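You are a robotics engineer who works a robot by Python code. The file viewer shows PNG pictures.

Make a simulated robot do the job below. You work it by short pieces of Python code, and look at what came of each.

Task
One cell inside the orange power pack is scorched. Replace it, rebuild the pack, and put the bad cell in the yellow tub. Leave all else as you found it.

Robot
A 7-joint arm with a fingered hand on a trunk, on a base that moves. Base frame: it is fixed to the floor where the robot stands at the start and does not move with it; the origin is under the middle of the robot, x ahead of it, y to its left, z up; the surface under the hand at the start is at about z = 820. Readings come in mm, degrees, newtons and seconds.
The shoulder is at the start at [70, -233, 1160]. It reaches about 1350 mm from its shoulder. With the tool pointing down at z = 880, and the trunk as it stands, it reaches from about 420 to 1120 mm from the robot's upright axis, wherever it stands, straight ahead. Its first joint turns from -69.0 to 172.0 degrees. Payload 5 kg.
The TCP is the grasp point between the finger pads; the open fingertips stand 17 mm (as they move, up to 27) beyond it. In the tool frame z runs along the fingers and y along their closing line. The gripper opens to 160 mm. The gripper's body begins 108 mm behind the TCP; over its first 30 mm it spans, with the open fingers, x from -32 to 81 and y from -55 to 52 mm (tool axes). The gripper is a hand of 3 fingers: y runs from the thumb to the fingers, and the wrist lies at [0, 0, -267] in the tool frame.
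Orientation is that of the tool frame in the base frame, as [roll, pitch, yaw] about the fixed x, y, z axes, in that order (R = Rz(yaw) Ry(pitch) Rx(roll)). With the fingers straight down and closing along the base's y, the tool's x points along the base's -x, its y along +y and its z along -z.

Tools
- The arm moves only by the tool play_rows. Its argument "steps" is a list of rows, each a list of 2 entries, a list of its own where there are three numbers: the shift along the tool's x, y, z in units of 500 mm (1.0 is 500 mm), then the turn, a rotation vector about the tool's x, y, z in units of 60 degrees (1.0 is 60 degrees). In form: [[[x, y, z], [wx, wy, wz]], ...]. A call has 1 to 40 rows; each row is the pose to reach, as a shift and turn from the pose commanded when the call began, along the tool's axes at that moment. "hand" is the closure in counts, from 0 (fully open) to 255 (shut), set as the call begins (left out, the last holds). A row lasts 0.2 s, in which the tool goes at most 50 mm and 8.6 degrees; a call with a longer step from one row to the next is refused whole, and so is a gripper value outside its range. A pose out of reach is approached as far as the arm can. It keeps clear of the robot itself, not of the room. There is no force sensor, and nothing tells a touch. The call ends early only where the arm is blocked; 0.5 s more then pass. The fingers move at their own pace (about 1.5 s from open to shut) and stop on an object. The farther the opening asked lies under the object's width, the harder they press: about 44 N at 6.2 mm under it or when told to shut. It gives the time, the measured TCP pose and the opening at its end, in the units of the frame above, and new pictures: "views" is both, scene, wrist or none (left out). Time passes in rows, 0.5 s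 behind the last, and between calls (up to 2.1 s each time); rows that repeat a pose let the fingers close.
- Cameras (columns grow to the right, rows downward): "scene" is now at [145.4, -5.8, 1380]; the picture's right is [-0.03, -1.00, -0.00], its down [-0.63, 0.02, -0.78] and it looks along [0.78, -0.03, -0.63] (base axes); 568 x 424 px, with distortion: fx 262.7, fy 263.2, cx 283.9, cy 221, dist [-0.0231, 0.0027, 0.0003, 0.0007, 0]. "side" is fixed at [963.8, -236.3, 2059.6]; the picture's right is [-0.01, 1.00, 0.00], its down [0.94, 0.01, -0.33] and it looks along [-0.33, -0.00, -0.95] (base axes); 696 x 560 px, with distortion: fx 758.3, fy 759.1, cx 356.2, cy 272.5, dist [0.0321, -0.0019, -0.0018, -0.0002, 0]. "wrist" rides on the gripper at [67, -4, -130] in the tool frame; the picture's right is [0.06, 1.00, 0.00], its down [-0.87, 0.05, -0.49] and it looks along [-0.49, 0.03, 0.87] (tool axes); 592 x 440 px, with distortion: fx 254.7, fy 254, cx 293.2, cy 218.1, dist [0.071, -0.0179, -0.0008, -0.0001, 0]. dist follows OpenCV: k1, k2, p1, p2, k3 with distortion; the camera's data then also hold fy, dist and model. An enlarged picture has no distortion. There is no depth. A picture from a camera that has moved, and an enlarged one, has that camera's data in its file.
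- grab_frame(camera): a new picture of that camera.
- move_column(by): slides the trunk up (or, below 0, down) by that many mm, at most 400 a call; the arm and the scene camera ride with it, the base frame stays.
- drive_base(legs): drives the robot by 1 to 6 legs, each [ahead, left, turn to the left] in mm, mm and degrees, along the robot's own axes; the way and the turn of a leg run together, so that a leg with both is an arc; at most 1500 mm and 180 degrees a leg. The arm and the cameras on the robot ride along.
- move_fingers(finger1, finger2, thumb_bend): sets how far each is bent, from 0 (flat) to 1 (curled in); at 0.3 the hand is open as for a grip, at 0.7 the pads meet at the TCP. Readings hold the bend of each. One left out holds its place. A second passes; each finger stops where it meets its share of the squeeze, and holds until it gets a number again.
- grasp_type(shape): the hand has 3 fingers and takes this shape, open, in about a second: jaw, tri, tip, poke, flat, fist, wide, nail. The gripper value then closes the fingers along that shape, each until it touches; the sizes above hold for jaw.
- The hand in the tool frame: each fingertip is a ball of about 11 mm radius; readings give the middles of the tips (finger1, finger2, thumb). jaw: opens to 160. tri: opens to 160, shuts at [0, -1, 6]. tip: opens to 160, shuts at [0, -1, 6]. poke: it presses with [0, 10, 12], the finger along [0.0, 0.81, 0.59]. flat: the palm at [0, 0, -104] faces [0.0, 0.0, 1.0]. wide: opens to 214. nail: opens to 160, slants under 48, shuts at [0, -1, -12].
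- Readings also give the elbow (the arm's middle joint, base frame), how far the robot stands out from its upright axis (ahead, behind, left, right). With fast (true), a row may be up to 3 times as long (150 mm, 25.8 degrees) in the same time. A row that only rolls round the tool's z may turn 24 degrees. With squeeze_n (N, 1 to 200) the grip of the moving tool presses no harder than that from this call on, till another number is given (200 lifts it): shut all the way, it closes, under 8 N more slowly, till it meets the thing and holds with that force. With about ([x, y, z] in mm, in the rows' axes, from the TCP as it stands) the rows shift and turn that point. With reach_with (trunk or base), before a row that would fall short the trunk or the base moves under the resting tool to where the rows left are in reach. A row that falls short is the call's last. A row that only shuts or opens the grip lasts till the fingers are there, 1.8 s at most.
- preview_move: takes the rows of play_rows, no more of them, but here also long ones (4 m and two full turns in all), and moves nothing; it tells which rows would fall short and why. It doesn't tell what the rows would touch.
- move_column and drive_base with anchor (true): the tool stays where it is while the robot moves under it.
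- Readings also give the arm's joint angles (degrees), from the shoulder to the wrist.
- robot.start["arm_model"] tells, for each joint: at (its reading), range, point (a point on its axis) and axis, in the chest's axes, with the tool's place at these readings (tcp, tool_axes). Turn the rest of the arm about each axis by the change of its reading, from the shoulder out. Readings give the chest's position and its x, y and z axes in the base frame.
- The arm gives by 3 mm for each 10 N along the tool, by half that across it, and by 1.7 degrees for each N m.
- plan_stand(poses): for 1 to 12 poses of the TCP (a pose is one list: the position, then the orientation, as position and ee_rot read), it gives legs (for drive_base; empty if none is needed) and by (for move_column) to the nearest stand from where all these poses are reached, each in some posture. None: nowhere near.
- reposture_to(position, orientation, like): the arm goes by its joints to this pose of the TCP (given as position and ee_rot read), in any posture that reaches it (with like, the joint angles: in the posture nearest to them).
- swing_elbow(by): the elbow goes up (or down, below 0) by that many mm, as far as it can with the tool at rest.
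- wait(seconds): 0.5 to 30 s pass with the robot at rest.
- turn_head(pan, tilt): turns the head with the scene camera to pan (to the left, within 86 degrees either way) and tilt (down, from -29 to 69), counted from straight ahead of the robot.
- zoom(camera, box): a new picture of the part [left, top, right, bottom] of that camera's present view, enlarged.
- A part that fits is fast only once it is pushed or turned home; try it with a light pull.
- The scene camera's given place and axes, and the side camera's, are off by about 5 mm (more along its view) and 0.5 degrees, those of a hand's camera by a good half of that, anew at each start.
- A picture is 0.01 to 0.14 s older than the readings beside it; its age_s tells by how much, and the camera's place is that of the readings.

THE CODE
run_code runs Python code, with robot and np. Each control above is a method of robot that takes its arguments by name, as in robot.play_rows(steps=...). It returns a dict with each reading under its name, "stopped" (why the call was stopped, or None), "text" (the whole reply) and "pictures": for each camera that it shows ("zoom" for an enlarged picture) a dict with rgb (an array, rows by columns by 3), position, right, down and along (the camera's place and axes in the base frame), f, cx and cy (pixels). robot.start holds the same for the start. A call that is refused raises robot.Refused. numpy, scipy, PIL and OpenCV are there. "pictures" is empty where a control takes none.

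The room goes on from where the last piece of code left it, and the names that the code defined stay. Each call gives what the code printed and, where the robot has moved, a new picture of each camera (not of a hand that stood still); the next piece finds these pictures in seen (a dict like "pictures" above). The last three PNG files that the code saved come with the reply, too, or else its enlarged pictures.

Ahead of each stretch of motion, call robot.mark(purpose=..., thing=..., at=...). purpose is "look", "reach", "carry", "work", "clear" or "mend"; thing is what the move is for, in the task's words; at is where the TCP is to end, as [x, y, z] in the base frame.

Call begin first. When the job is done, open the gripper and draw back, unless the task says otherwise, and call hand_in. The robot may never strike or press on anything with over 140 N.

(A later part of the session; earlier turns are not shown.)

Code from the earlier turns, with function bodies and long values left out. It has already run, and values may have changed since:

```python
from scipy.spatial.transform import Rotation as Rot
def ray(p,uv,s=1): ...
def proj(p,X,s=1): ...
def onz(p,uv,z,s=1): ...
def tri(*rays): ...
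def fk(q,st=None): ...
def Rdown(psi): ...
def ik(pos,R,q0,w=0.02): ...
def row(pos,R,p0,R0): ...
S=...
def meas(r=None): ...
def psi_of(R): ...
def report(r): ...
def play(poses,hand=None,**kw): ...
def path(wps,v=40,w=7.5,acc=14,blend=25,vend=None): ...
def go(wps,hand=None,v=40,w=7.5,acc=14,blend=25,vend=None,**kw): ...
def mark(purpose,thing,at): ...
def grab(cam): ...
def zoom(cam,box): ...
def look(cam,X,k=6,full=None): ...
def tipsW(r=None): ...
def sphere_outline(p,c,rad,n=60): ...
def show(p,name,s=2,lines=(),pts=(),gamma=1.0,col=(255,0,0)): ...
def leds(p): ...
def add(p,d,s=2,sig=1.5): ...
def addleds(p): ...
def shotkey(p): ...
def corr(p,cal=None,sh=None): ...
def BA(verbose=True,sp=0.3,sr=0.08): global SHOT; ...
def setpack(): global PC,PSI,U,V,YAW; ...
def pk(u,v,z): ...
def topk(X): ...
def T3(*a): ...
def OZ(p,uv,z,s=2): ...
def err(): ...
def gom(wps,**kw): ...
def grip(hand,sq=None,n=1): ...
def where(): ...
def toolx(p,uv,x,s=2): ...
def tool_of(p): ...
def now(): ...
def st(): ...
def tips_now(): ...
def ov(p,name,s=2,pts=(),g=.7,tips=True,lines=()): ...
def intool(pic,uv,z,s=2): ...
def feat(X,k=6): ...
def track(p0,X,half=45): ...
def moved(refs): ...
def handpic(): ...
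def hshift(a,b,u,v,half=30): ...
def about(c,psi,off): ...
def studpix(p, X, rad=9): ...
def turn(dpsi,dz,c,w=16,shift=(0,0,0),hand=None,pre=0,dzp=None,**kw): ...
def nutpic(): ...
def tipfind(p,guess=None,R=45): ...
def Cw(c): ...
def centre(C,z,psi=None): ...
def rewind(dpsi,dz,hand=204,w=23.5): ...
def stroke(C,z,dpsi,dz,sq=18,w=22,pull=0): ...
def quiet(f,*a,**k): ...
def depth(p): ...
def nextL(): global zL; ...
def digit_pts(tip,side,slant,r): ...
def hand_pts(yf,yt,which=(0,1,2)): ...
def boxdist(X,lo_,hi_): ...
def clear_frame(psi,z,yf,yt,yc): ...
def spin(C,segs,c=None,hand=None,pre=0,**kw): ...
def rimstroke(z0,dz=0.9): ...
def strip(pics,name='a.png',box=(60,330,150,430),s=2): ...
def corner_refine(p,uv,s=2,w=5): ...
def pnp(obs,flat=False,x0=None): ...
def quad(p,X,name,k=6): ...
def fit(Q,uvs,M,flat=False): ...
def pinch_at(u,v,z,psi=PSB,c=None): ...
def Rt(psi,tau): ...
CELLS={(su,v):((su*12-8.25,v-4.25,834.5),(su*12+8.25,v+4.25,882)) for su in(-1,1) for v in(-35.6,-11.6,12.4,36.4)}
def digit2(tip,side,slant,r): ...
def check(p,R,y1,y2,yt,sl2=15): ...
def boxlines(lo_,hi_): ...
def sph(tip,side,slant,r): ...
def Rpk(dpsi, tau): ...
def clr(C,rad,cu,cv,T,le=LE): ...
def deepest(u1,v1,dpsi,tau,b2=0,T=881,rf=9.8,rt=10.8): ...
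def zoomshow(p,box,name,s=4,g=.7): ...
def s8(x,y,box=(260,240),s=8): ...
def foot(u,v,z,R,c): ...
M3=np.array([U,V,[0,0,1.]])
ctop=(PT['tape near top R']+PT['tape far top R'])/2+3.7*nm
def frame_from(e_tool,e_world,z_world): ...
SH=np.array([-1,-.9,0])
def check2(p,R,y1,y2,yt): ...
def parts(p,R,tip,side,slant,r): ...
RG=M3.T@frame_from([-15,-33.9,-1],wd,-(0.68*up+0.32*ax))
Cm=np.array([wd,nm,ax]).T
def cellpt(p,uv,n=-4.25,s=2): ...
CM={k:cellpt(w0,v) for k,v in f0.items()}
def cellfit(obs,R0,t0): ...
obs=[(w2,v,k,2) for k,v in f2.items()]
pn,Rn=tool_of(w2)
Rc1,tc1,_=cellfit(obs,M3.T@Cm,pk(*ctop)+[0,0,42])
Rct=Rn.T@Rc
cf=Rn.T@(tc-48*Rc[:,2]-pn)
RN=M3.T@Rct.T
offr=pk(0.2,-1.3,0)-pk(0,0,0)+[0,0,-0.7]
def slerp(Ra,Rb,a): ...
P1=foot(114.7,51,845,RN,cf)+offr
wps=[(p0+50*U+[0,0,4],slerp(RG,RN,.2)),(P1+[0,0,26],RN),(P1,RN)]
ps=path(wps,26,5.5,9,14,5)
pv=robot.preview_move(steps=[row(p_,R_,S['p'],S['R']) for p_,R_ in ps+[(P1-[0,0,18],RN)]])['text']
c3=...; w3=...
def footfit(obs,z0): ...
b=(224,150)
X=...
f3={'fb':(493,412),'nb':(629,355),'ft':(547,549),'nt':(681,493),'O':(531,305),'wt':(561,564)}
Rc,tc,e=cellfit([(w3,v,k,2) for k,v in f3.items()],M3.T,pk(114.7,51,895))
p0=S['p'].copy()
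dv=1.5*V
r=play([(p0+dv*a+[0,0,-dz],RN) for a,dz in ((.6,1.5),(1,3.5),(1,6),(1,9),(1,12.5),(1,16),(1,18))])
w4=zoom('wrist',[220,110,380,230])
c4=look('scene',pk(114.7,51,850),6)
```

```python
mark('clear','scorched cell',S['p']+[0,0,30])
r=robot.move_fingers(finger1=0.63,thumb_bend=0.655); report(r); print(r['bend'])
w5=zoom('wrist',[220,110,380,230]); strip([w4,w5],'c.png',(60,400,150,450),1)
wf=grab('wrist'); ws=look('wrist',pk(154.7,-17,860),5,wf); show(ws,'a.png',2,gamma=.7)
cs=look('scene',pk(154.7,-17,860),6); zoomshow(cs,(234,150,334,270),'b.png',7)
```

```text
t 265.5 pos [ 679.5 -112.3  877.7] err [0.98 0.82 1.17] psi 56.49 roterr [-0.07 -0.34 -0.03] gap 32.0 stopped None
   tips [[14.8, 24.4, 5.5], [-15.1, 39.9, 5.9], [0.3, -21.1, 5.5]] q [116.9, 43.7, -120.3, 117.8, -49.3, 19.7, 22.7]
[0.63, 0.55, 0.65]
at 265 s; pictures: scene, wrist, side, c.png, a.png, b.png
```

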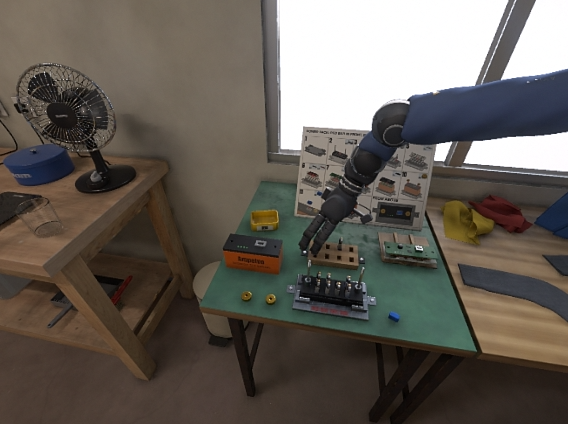

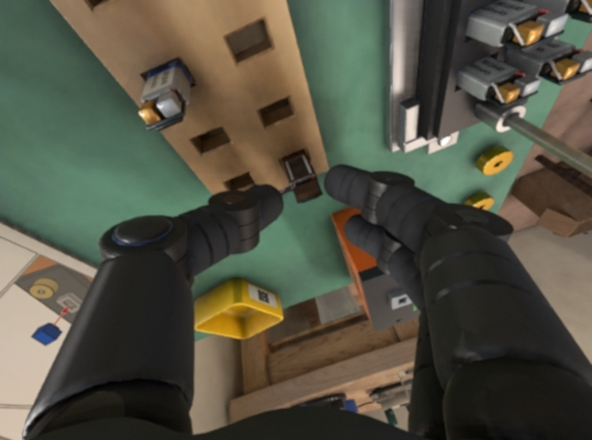

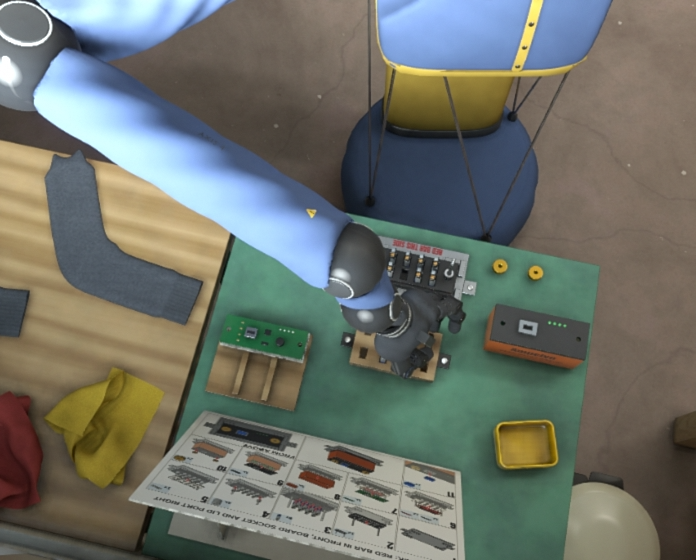

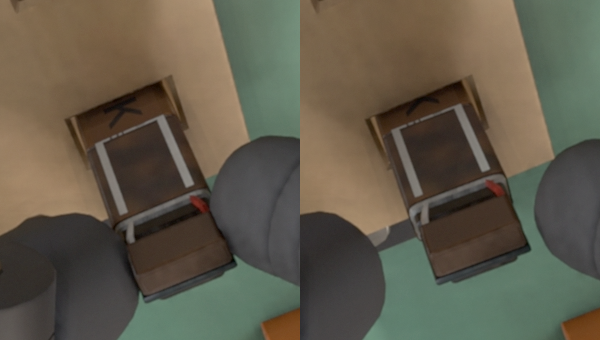

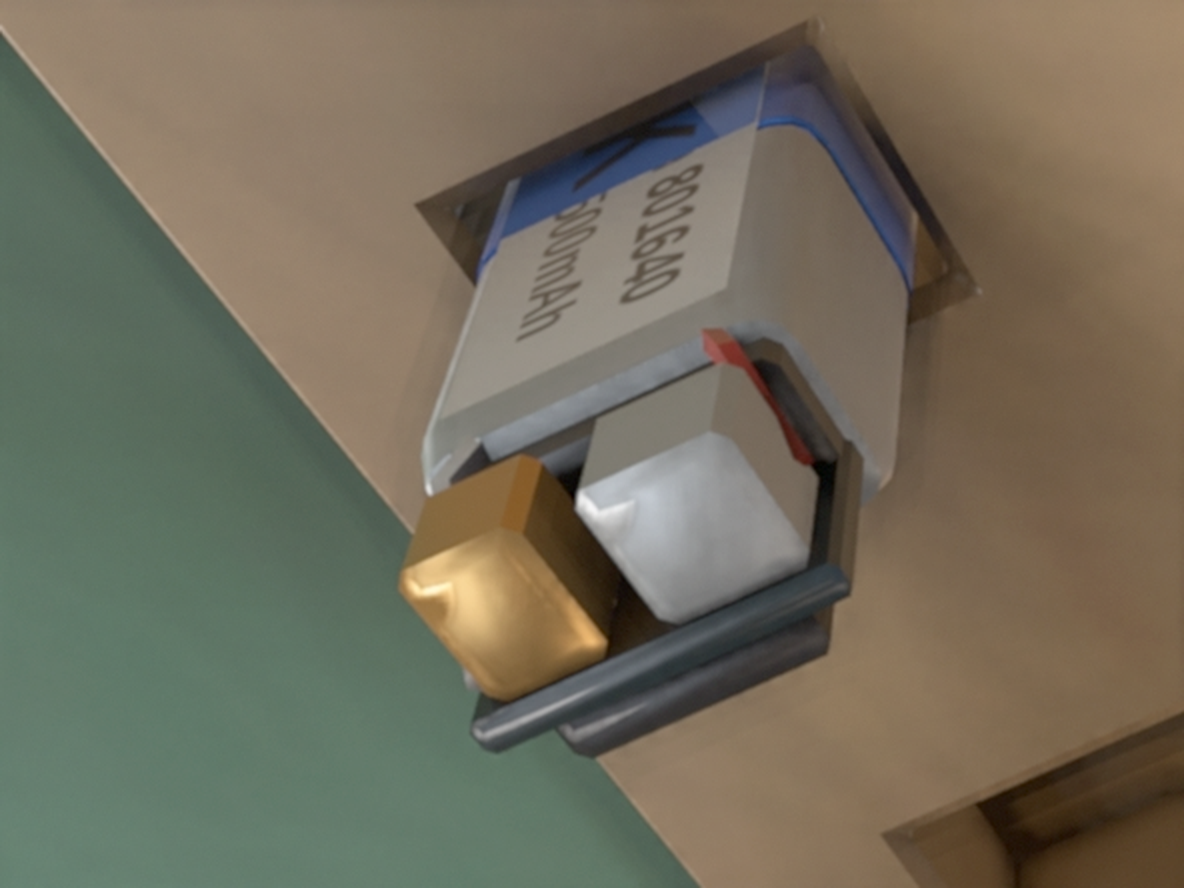

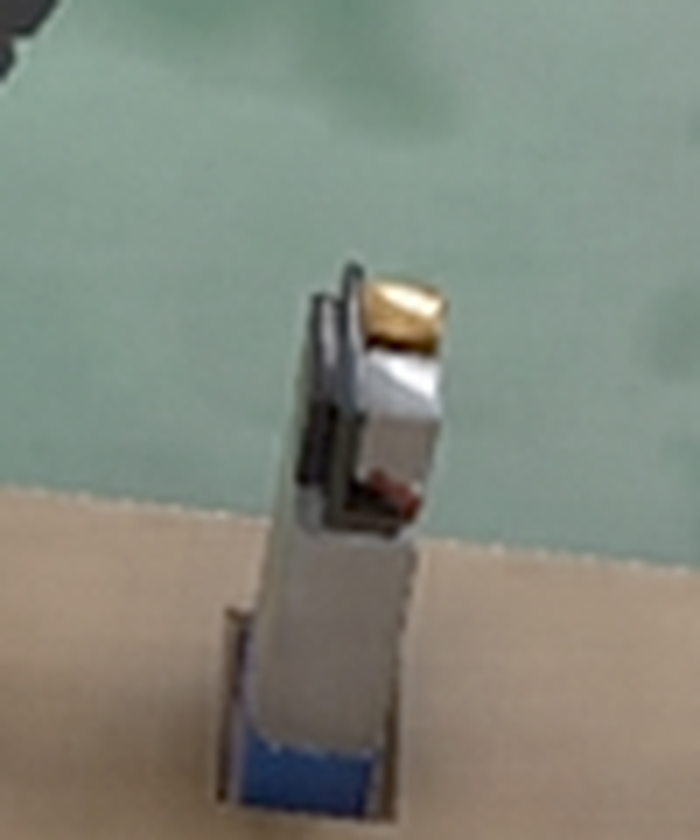

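```python
b=(234,150); SP={}
for k,(a,c_) in {'pcbN':((835,582),(345,406)),'pcbF':((488,735),(352,269)),'gold':((505,612),(403,315)),'silv':((692,527),(400,385))}.items():
    X,e=T3((ws,a),(cs,s8(*c_,box=b,s=7))); SP[k]=X; print(k,X,e)
print([OZ(ws,uv,839) for uv in ((413,204),(818,17),(981,291))])
print(OZ(cs,s8(215,803,b,7),839),OZ(cs,s8(398,822,b,7),839))
```

```text
pcbN [147.34 -15.16 874.93] [0.59, 0.59]
pcbF [161.82 -15.31 874.64] [0.43, 0.43]
gold [158.31 -18.81 874.21] [0.34, 0.34]
silv [150.61 -18.78 874.56] [0.5, 0.5]
[array([164.28, -23.48, 839.  ]), array([144.38, -23.37, 839.  ]), array([144.36, -11.13, 839.  ])]
[145.31 -10.48 839.  ] [145.68 -23.03 839.  ]
at 265 s; pictures: none, as the robot has not moved
```

```python
FS=np.array([15,17.5,6.2])
RS=M3.T@frame_from([-15,-33.3,-0.5],[37.1,0,-3.1],[0,0,-1]); print(psi_of(RS)-PSI,M3@RS[:,2])
pS_=pk(154.55-18.05,-17,874.2)-RS@FS
offs=pk(0.1,-1.1,0)-pk(0,0,0)+[0,0,-0.7]
p0=S['p'].copy()
wps=[(p0+[0,0,28],RN),(pS_+offs+[0,0,34],RS),(pS_+offs+[0,0,17],RS)]
ps=path(wps,22,5.5,9,10,6); print(len(ps))
for p_,R_ in ps:
    d=digit2((15,24.4,6),1,42,10.3)+digit2((-15,40,6),1,35,10.3)+digit2((0,-21,5),-1,27,11)
    print([round(min(boxdist(p_+R_@c,(u-8.3,v-4.3,830),(u+8.3,v+4.3,875))-r for c,r in d),1) for u,v in ((114.7,51),(154.6,-17))],end=' ')
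mark('reach','spare cell',pS_)
r=play(ps); st(); print([topk(t) for t in tips_now()])
w=zoom('wrist',[220,110,380,230]); ov(w,'a.png',2)
```

```text
-24.350570534545042 [-0.1  0.  -1. ]
9
[np.float64(2.0), np.float64(34.1)] [np.float64(10.4), np.float64(42.2)] [np.float64(16.1), np.float64(42.3)] [np.float64(20.8), np.float64(30.1)] [np.float64(22.3), np.float64(17.2)] [np.float64(23.9), np.float64(16.9)] [np.float64(26.6), np.float64(18.6)] [np.float64(23.3), np.float64(11.3)] [np.float64(22.0), np.float64(8.6)] t 267.6 pos [ 698.8 -182.2  895.8] err [-1.17  1.46  1.27] psi 53.71 roterr [ 0.22 -0.    0.11] gap 33.6 stopped None
   tips [[14.8, 24.4, 5.5], [-15.1, 39.9, 5.9], [-0.3, -22.2, 4.5]] q [123.7, 33.1, -126.5, 111.3, -65.1, 25.3, 19.7]
settled TCP in pack [157.72  -9.62 896.17] cmd [159.21 -11.61 894.53] psi-PSI -24.09 tilt [1.17 5.43]
[array([129.02, -13.22, 893.43]), array([126.98,  20.4 , 893.24]), array([177.6 , -18.37, 889.71])]
at 268 s; pictures: scene, wrist, side, a.png
```

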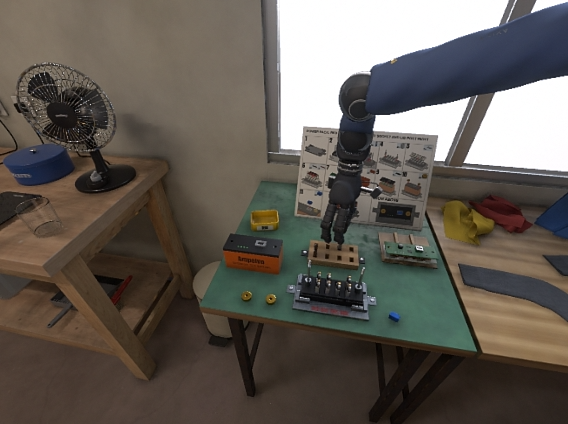

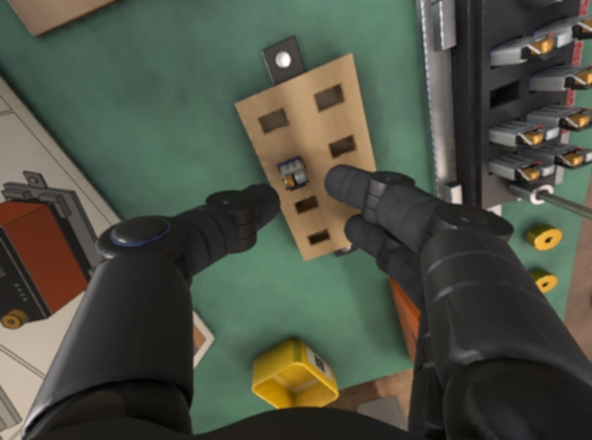

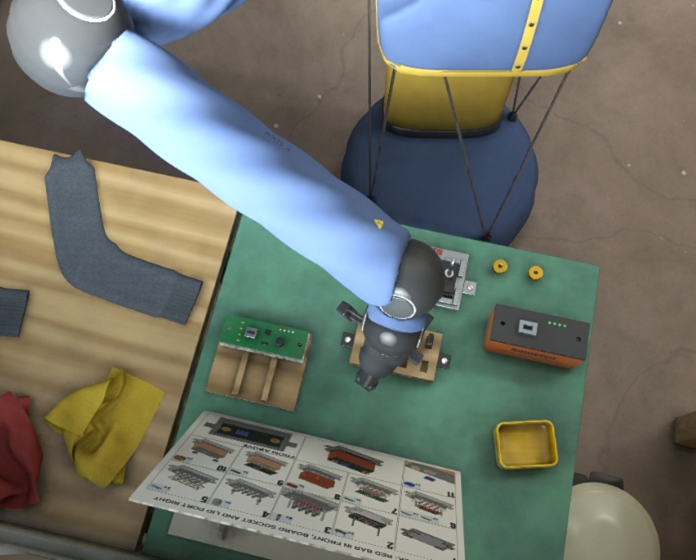

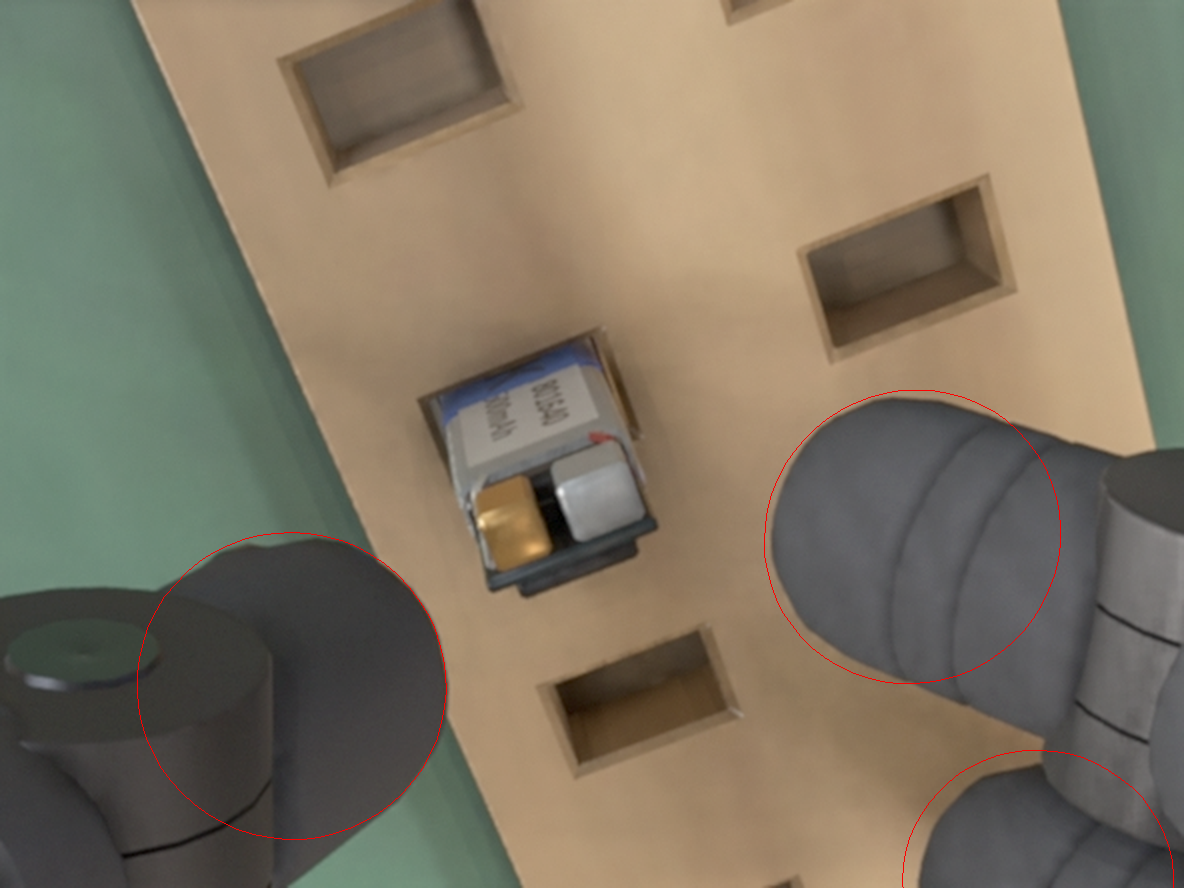

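```python
d1=OZ(w,(650,523),SP['pcbN'][2])-SP['pcbN']; d2=OZ(w,(493,581),SP['pcbF'][2])-SP['pcbF']; print(d1,d2)
print([OZ(w,uv,839) for uv in ((417,399),(603,325),(645,438))])
print([T3((w,a),(ws,b_)) for a,b_ in (((650,523),(835,582)),((493,581),(488,735)))])
pn,Rn=tool_of(w); print('finger at contact would be',topk(pn+Rn@FS),'thumb',topk(pn+Rn@np.array([0,-15.8,5.7])))
```

```text
[-0.53  0.35  0.  ] [-0.76  0.43  0.  ]
[array([163.95, -22.37, 839.  ]), array([143.95, -22.44, 839.  ]), array([143.79,  -9.93, 839.  ])]
[(array([146.82, -15.52, 875.62]), [0.42, 0.42]), (array([160.95, -15.8 , 875.99]), [0.38, 0.38])]
finger at contact would be [135.14 -16.21 892.13] thumb [171.54 -16.04 889.1 ]
at 268 s; pictures: none, as the robot has not moved
```

```python
P=S['p']+0.8*U-0.3*V+[0,0,-17.2]
r=go([(P,RS)],v=7,acc=4,vend=2,squeeze_n=5); st()
w0=zoom('wrist',[220,110,380,230])
pn,Rn=tool_of(w0); print('finger at contact would be',topk(pn+Rn@FS),'thumb',topk(pn+Rn@np.array([0,-15.8,5.7])))
ov(w0,'a.png',2,pts=[pn+Rn@FS,pn+Rn@np.array([0,-15.8,5.7])])
```

```text
t 268.9 pos [ 701.3 -182.8  878.3] err [0.61 1.32 0.97] psi 53.71 roterr [ 0.22 -0.    0.11] gap 33.6 stopped None
   tips [[14.8, 24.4, 5.5], [-15.1, 39.9, 5.9], [-0.3, -22.2, 4.5]] q [122.2, 33.2, -126.7, 111.3, -64.5, 23.8, 19.6]
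settled TCP in pack [159.22 -10.56 877.53] cmd [160.01 -11.91 877.33] psi-PSI -24.07 tilt [1.16 5.48]
finger at contact would be [136.63 -17.15 873.52] thumb [173.03 -16.98 870.45]
at 269 s; pictures: scene, wrist, side, a.png
```

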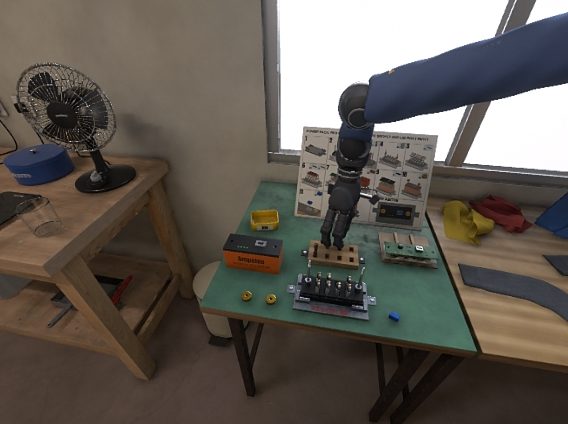

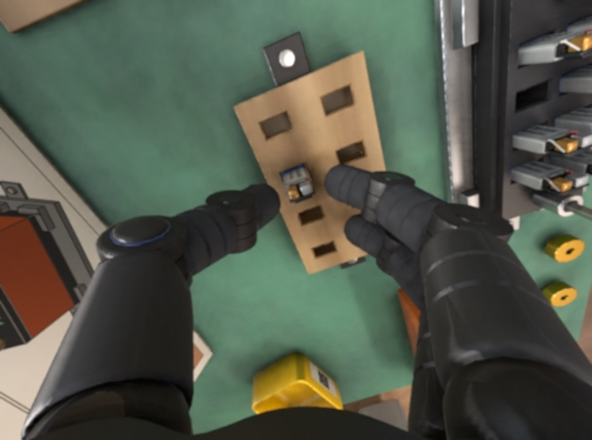

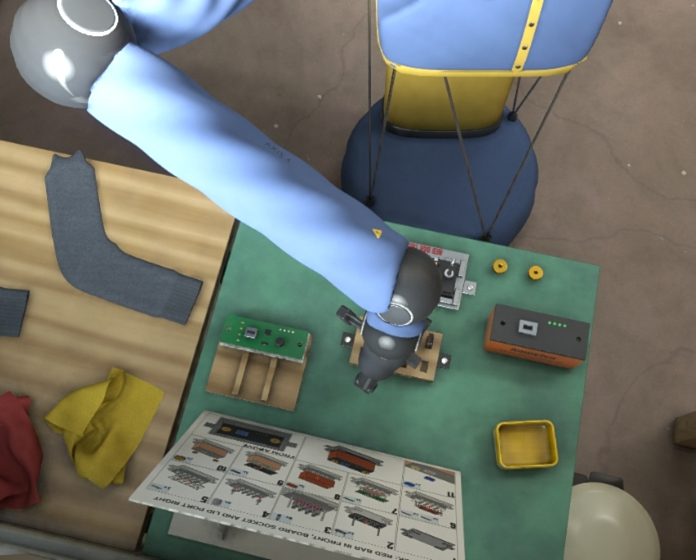

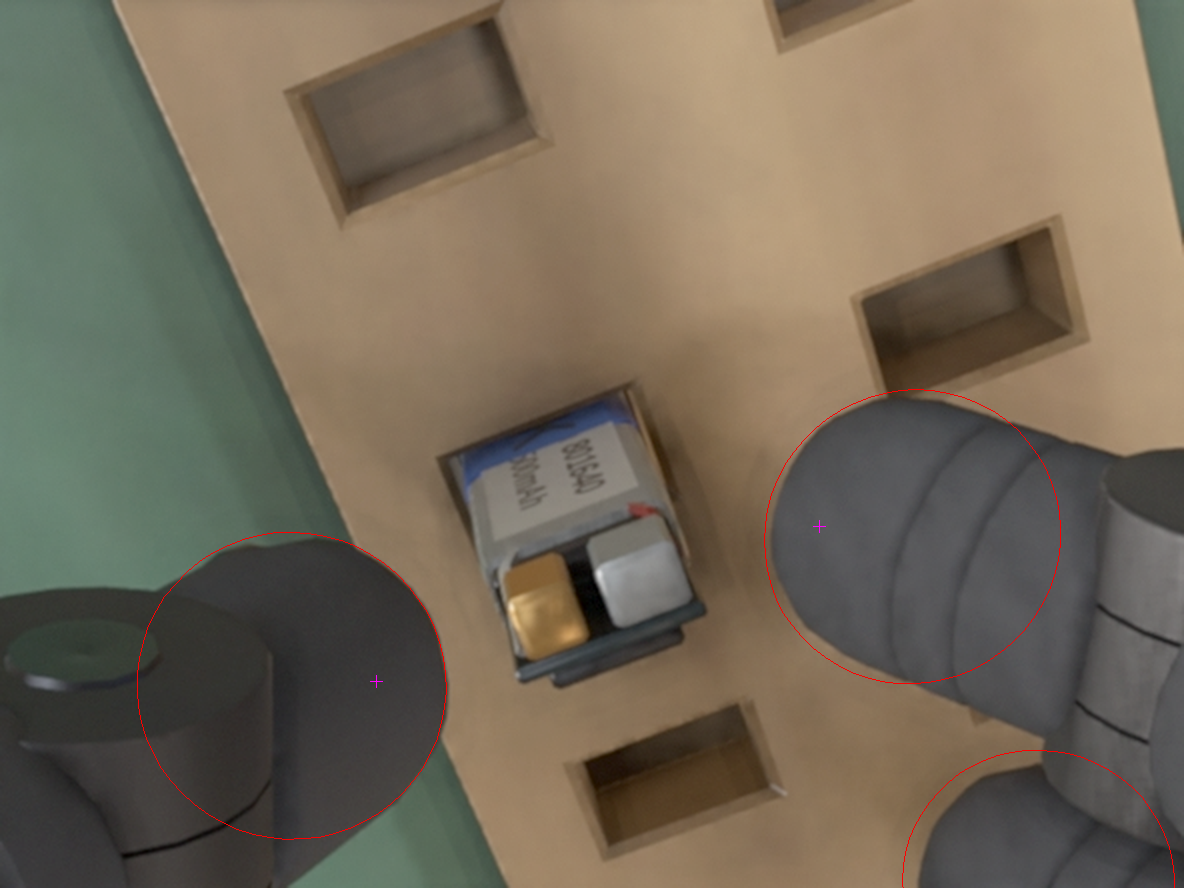

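```python
r=robot.move_fingers(finger1=0.685,thumb_bend=0.692); report(r); print(r['bend'])
w1=zoom('wrist',[220,110,380,230])
p0=S['p'].copy()
mark('carry','spare cell',p0+[0,0,24])
r=go([(p0+[0,0,24],RS)],v=8,acc=2.5,vend=6); print(r['bend'])
w2=zoom('wrist',[220,110,380,230])
strip([w0,w1,w2],'a.png',(150,400,180,420),2)
c2=look('scene',pk(154.7,-17,865),6); zoomshow(c2,(224,130,344,270),'b.png',6)
```

```text
t 270.2 pos [ 701.3 -182.9  878.5] err [0.61 1.22 1.17] psi 53.81 roterr [ 0.16 -0.08  0.21] gap 23.1 stopped None
   tips [[15.2, 18.4, 6.3], [-15.1, 39.9, 5.9], [0.2, -15.8, 5.6]] q [122.3, 33.2, -126.7, 111.3, -64.5, 23.8, 19.6]
[0.66, 0.55, 0.68]
t 271.9 pos [ 701.6 -183.2  902.6] err [0.91 0.92 1.27] psi 53.81 roterr [ 0.16 -0.08  0.21] gap 21.3 stopped None
   tips [[15.0, 19.6, 6.9], [-15.1, 39.9, 5.9], [-0.1, -13.5, 5.2]] q [124.3, 33.1, -126.6, 111.2, -65.2, 25.9, 19.4]
[0.65, 0.55, 0.69]
at 272 s; pictures: scene, wrist, side, a.png, b.png
```

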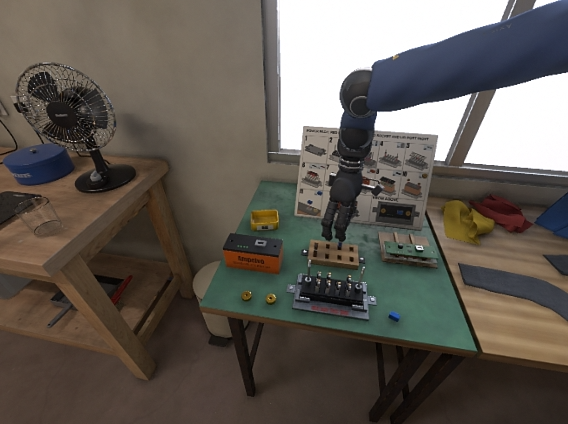

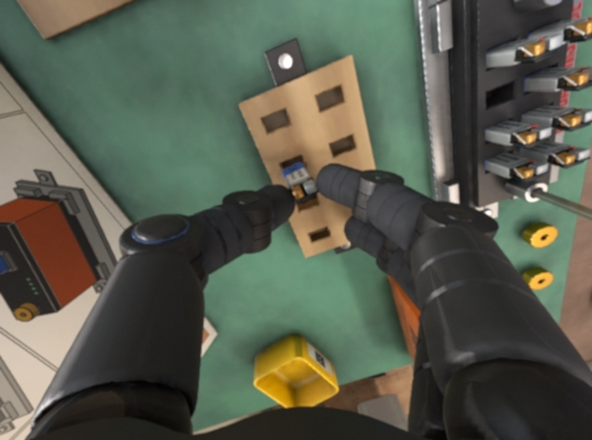

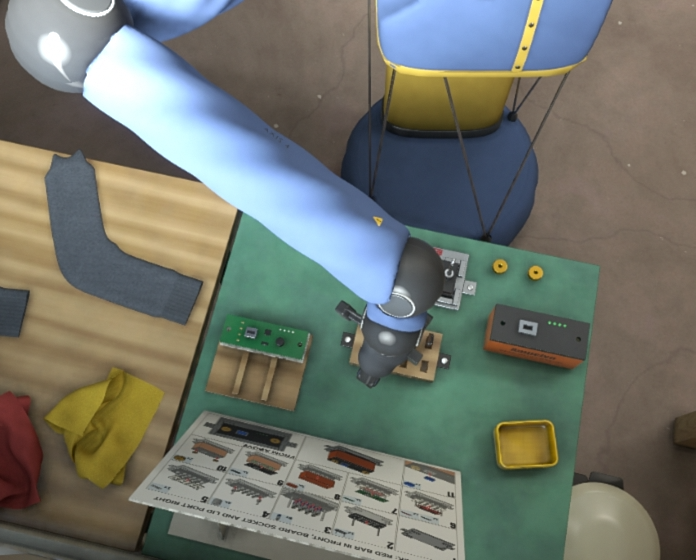

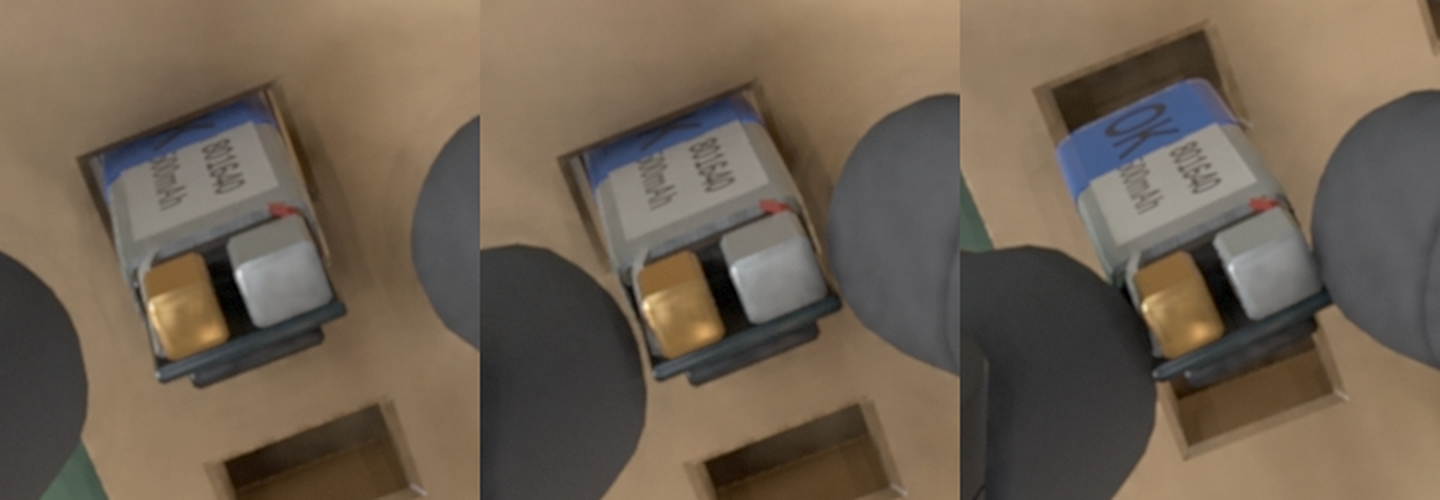

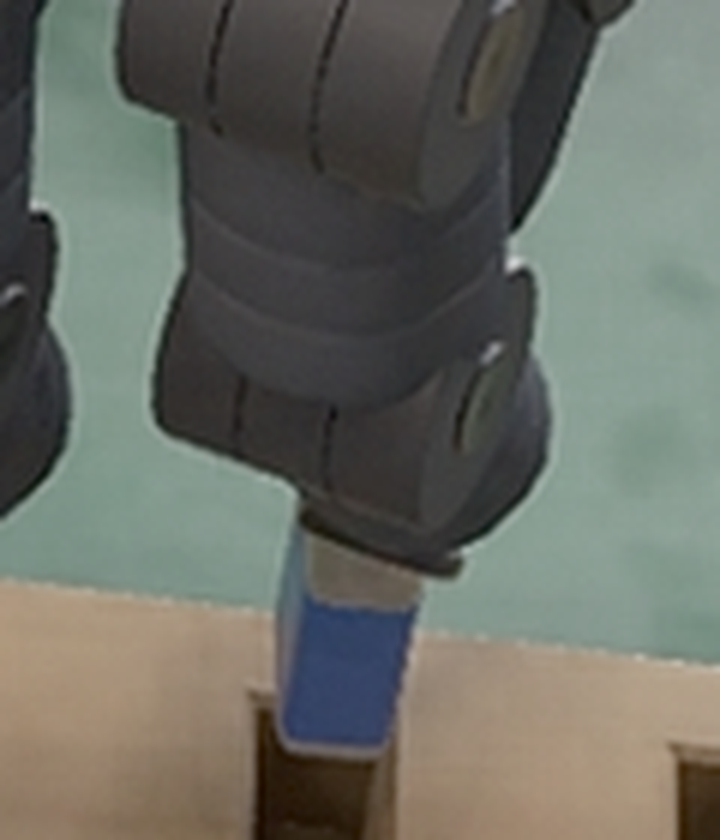

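```python
a0=OZ(w0,(703,610),874.9); a1=OZ(w0,(520,676),874.7); cen=(a0+a1)/2+[0,-1.75,0]; cen[2]=874.8; print(a0,a1,cen)
def facept(p,uv,v):
    o,d=ray(corr(p),uv,2); o=topk(o); d=M3@d; return o+d*(v-o[1])/d[1]
g0={'lft':(500,540),'lnt':(638,486),'lnb':(610,420)}
for k,v in g0.items(): CM[k]=facept(w0,v,cen[1]-4.25)-cen
CM['pN']=a0-cen; CM['pF']=a1-cen; CM['footR']=np.array([0,-4.0,-48.4]); CM['footN']=np.array([-8.1,0,-48.4]); CM['tapeN']=np.array([-8.3,0,-31.3])
print({k:CM[k] for k in ('lft','lnt','lnb','pN','pF')})
b=(224,130)
g2={'lft':(520,543),'lnt':(656,479),'lnb':(616,422),'pF':(557,674),'pN':(730,595),'footR':(528,407)}
obs=[(w2,v,k,2) for k,v in g2.items()]
for extra in ([],[(c2,s8(335,753,b,6),'footN',2),(c2,s8(362,606,b,6),'tapeN',2)]):
    Rc,tc,e=cellfit(obs+extra,M3.T,pk(*cen)+[0,0,24]); print('top',topk(tc),'axes',(M3@Rc).T,'foot',topk(tc-48.4*Rc[:,2]),e)
print([topk(t) for t in tips_now()])
print('slot in wrist',OZ(w2,(433,391),839),OZ(w2,(610,318),839),'scene',OZ(c2,s8(248,690,b,6),839))
```

```text
[147.03 -14.72 874.9 ] [161.95 -14.87 874.7 ] [154.49 -16.55 874.8 ]
{'lft': array([  5.84,  -4.25, -13.94]), 'lnt': array([ -6.26,  -4.25, -14.13]), 'lnb': array([ -6.23,  -4.25, -33.14]), 'pN': array([-7.46,  1.83,  0.1 ]), 'pF': array([ 7.46,  1.67, -0.1 ])}
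top [152.5  -17.32 897.38] axes [[ 1.    0.04  0.06]
 [-0.04  1.   -0.  ]
 [-0.06 -0.    1.  ]] foot [155.43 -17.31 849.06] 0.282243237464769
top [152.48 -17.66 898.08] axes [[ 1.    0.01  0.07]
 [-0.01  1.    0.01]
 [-0.07 -0.01  1.  ]] foot [155.79 -17.11 849.8 ] 0.5016154674504634
[array([135.15, -18.02, 896.96]), array([128.97,  17.73, 898.59]), array([171.53, -17.68, 895.15])]
slot in wrist [164.53 -23.72 839.  ] [144.9  -24.04 839.  ] scene [164.95 -10.86 839.  ]
at 272 s; pictures: none, as the robot has not moved
```

```python
Rc1,tc1,_=cellfit(obs,M3.T,pk(*cen)+[0,0,24])
Rc=Rot.from_matrix([Rc,Rc1]).mean().as_matrix(); tc=(tc+tc1)/2
pn,Rn=tool_of(w2); Rct=Rn.T@Rc; cf=Rn.T@(tc-48.4*Rc[:,2]-pn)
al=np.radians(2.5); CT_=np.array([[np.cos(al),0,-np.sin(al)],[0,1,0],[np.sin(al),0,np.cos(al)]]).T
RI=M3.T@CT_@Rct.T; print(cf,psi_of(RI)-PSI,M3@RI[:,2])
offi=pk(0.3,-1.3,0)-pk(0,0,0)+[0,0,-0.9]
P1=foot(10.9,-12.2,856,RI,cf)+offi; p0=S['p'].copy()
wps=[(p0+[0,0,20]-15*U,slerp(RS,RI,.2)),(P1+[0,0,14]+12*U,RI),(P1,RI)]
ps=path(wps,28,5.5,9,10,4); print(len(ps))
for p_,R_ in ps+[(P1-[0,0,9],RI)]:
    d=digit2((15,19.6,6.5),1,43,10.3)+digit2((-15,40,6),1,35,10.3)+digit2((0,-13.5,5),-1,29,11)
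    print(topk(p_+R_@cf),round(min(boxdist(p_+R_@c,(-1,sv-1,850),(-1,sv-1,935.6))-r-3 for c,r in d for sv in(-60,60)),1),round(min(boxdist(p_+R_@c,b_[0]+SH,b_[1]+SH+[0,0,.5])-r for c,r in d for k,b_ in CELLS.items() if k!=(1,-11.6)),1))
pv=robot.preview_move(steps=[row(p_,R_,S['p'],S['R']) for p_,R_ in ps+[(P1-[0,0,10],RI)]])['text']; print(pv)
if 'every row is in reach' in pv:
    mark('carry','spare cell',P1-[0,0,9])
    r=play(ps); print(r['bend'])
    w3=zoom('wrist',[240,120,360,210]); show(w3,'a.png',2,gamma=.7)
    s3=look('side',pk(11,-12,860),6); zoomshow(s3,(290,220,410,340),'b.png',7)
    c3=look('scene',pk(11,-12,860),6); zoomshow(c3,(224,150,344,270),'c.png',7)
    st()
```

```text
[ 4.16 -2.87 52.24] -25.98432809269569 [-0.2  -0.   -0.98]
10
[151.95 -16.89 854.12] 103.3 91.7
[141.46 -16.87 865.69] 95.3 89.2
[117.07 -16.25 869.27] 73.9 70.8
[ 88.91 -15.43 869.2 ] 49.8 46.6
[ 64.53 -14.72 869.15] 31.0 29.7
[ 44.3  -14.12 869.12] 19.3 24.6
[ 28.26 -13.67 868.51] 15.5 24.1
[ 18.19 -13.51 863.06] 16.0 17.5
[ 13.29 -13.5  857.54] 17.4 11.1
[ 11.2 -13.5 855.1] 18.1 8.4
[ 11.2 -13.5 846.1] 17.4 -0.5
every row is in reach
fingertips at the last pose, as now bent (base frame): [[540.0, -150.0, 895.0], [542.0, -114.0, 897.0], [575.0, -158.0, 890.0]]
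t 274.3 pos [ 565.4 -150.3  907. ] err [-0.09  1.4   0.59] psi 52.01 roterr [-0.05 -0.32  0.03] gap 21.3 stopped None
   tips [[15.0, 19.6, 6.9], [-15.1, 39.9, 5.9], [0.1, -12.0, 5.2]] q [125.0, 35.9, -121.5, 125.7, -64.9, 28.2, 33.6]
[0.65, 0.55, 0.69]
settled TCP in pack [ 22.38  -7.38 908.22] cmd [ 21.03  -8.47 906.41] psi-PSI -25.88 tilt [ 2.21 11.18]
at 274 s; pictures: scene, wrist, side, a.png, b.png, c.png
```

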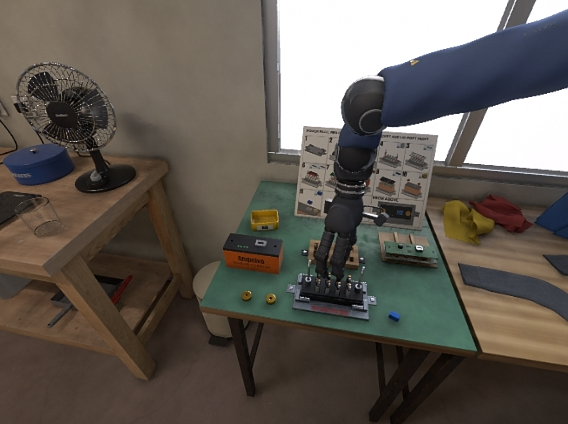

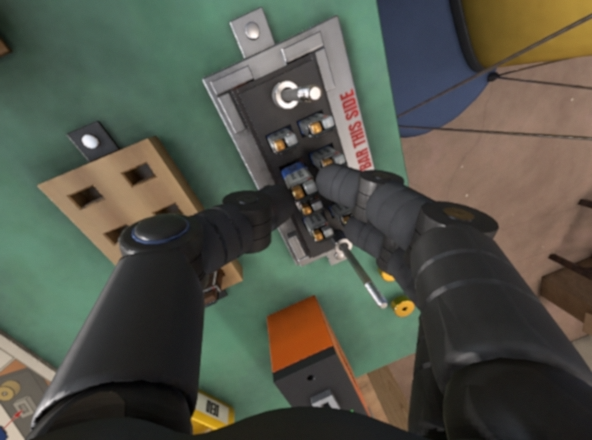

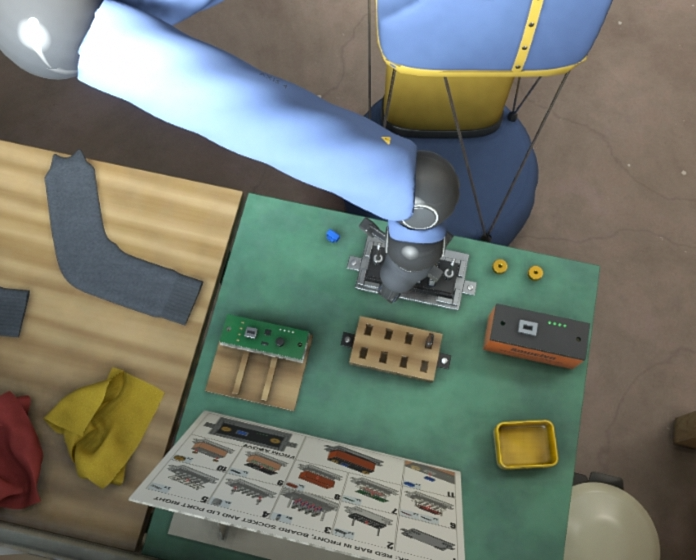

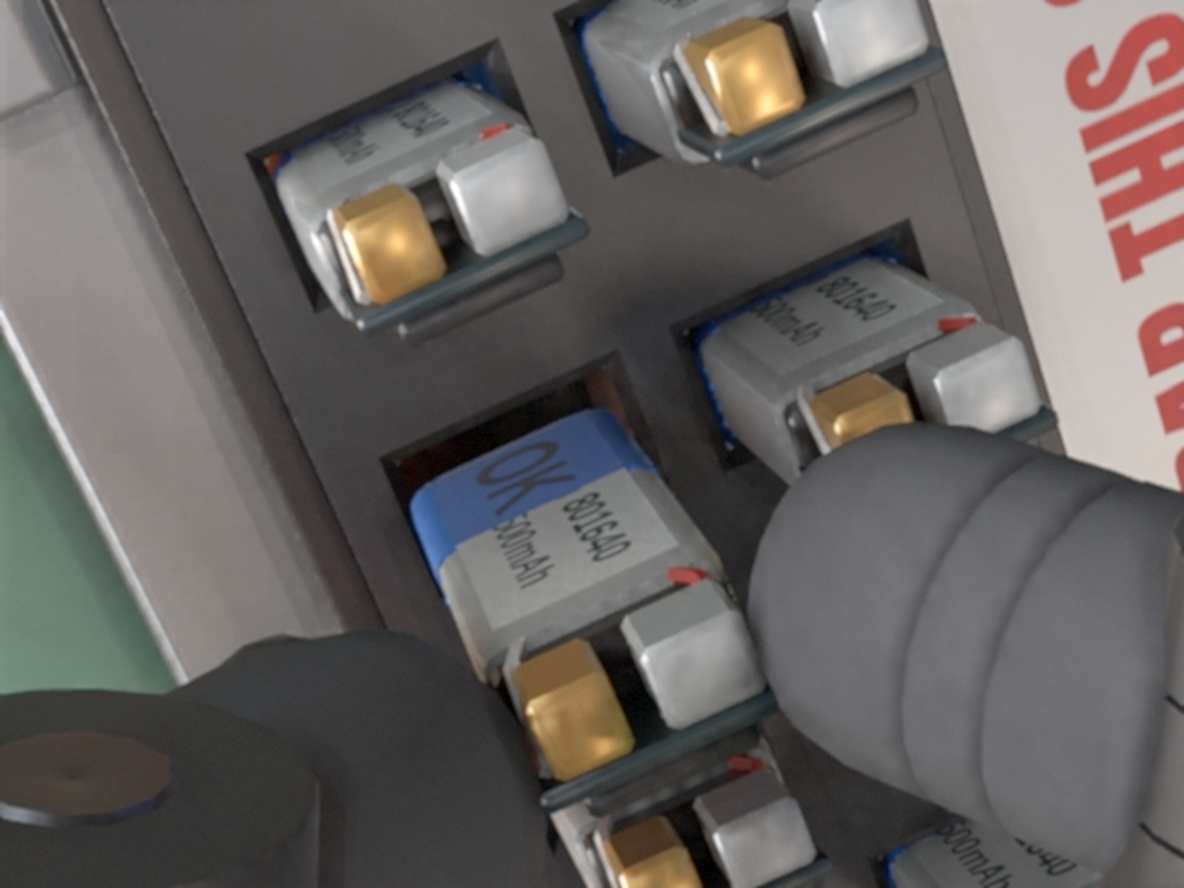

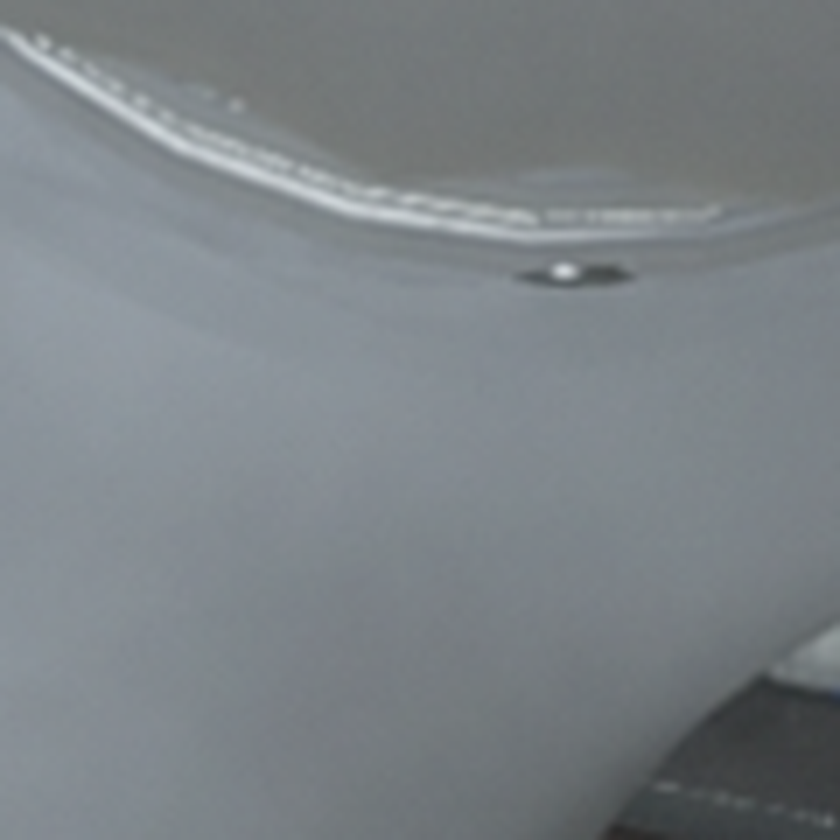

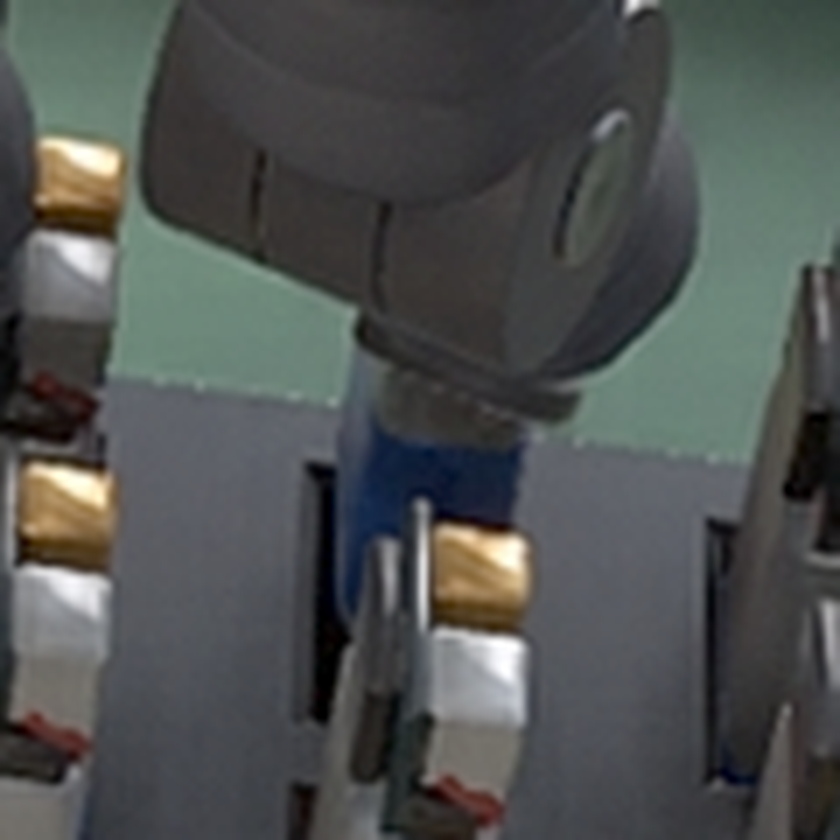

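```python
b=(224,150)
g3={'lft':(492,628),'lnt':(676,544),'lnb':(620,467),'pF':(548,799),'pN':(775,699),'footR':(508,447)}
obs=[(w3,v,k,2) for k,v in g3.items()]
pw=(OZ(w3,(380,459),850.5)+OZ(w3,(619,350),850.5))/2+[0,6.05,0]; print('pocket wrist',pw,OZ(w3,(380,459),850.5)-OZ(w3,(619,350),850.5))
pc=(OZ(c3,s8(294,722,b,7),850.5)+OZ(c3,s8(303,462,b,7),850.5))/2-[0,6.05,0]; print('pocket scene',pc)
Rc,tc,e=cellfit(obs,M3.T@CT_,pk(13,-12,904)); print('top',topk(tc),'axes',(M3@Rc).T,'foot-pocket',topk(tc-48.4*Rc[:,2])-pw,e)
c3s=dict(c3); c3s['position']=np.array(c3['position'])+M3.T@(pw-pc)
Rc,tc,e=cellfit(obs+[(c3s,s8(450,443,b,7),'tapeN',2),(c3s,s8(345,628,b,7),(-7.7,3.7,-48),2)],M3.T@CT_,pk(13,-12,904)); print('top',topk(tc),'axes',(M3@Rc).T,'foot-pocket',topk(tc-48.4*Rc[:,2])-pw,e)
for z in (855,856,857,858): print(z,OZ(w3,(508,447),z)+[0,4,0]-pw, OZ(c3,s8(345,628,b,7),z+.4)+[7.7,-3.7,0]-pc)
```

```text
pocket wrist [ 11.71 -12.21 850.5 ] [19.97  0.04  0.  ]
pocket scene [ 12.12 -12.55 850.5 ]
top [ 14.63 -11.77 903.8 ] axes [[ 1.    0.02 -0.04]
 [-0.02  1.   -0.01]
 [ 0.04  0.01  1.  ]] foot-pocket [ 0.96 -0.11  4.95] 0.3114068137028907
top [ 14.69 -11.95 904.12] axes [[ 1.    0.02 -0.04]
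 [-0.02  1.   -0.01]
 [ 0.04  0.01  1.  ]] foot-pocket [ 0.96 -0.03  5.26] 0.3203141072223161
855 [ 0.95 -0.07  4.5 ] [1.46 0.02 4.9 ]
856 [ 1.02 -0.35  5.5 ] [0.65 0.12 5.9 ]
857 [ 1.09 -0.64  6.5 ] [-0.15  0.22  6.9 ]
858 [ 1.16 -0.93  7.5 ] [-0.96  0.31  7.9 ]
at 274 s; pictures: none, as the robot has not moved
```

```python
p0=S['p'].copy(); dv=-1.1*U
r=play([(p0+dv*a+[0,0,-dz],RI) for a,dz in ((.7,1),(1,2.3),(1,3.5))]); print(r['bend'])
w4=zoom('wrist',[240,120,360,210]); c4=look('scene',pk(11,-12,860),6)
zoomshow(w4,(170,150,370,330),'a.png',5); zoomshow(c4,(224,150,344,270),'c.png',7)
st()
```

```text
t 275.3 pos [ 564.9 -150.4  904.8] err [0.49 1.07 1.89] psi 52.01 roterr [-0.05 -0.32  0.03] gap 21.3 stopped None
   tips [[15.0, 19.6, 6.9], [-15.1, 39.9, 5.9], [0.1, -12.0, 5.2]] q [124.7, 36.0, -121.5, 126.0, -64.8, 27.8, 33.9]
[0.65, 0.55, 0.69]
settled TCP in pack [ 18.54  -7.4  902.53] cmd [ 19.93  -8.47 902.91] psi-PSI -25.91 tilt [ 2.12 11.17]
at 275 s; pictures: scene, wrist, side, a.png, c.png
```

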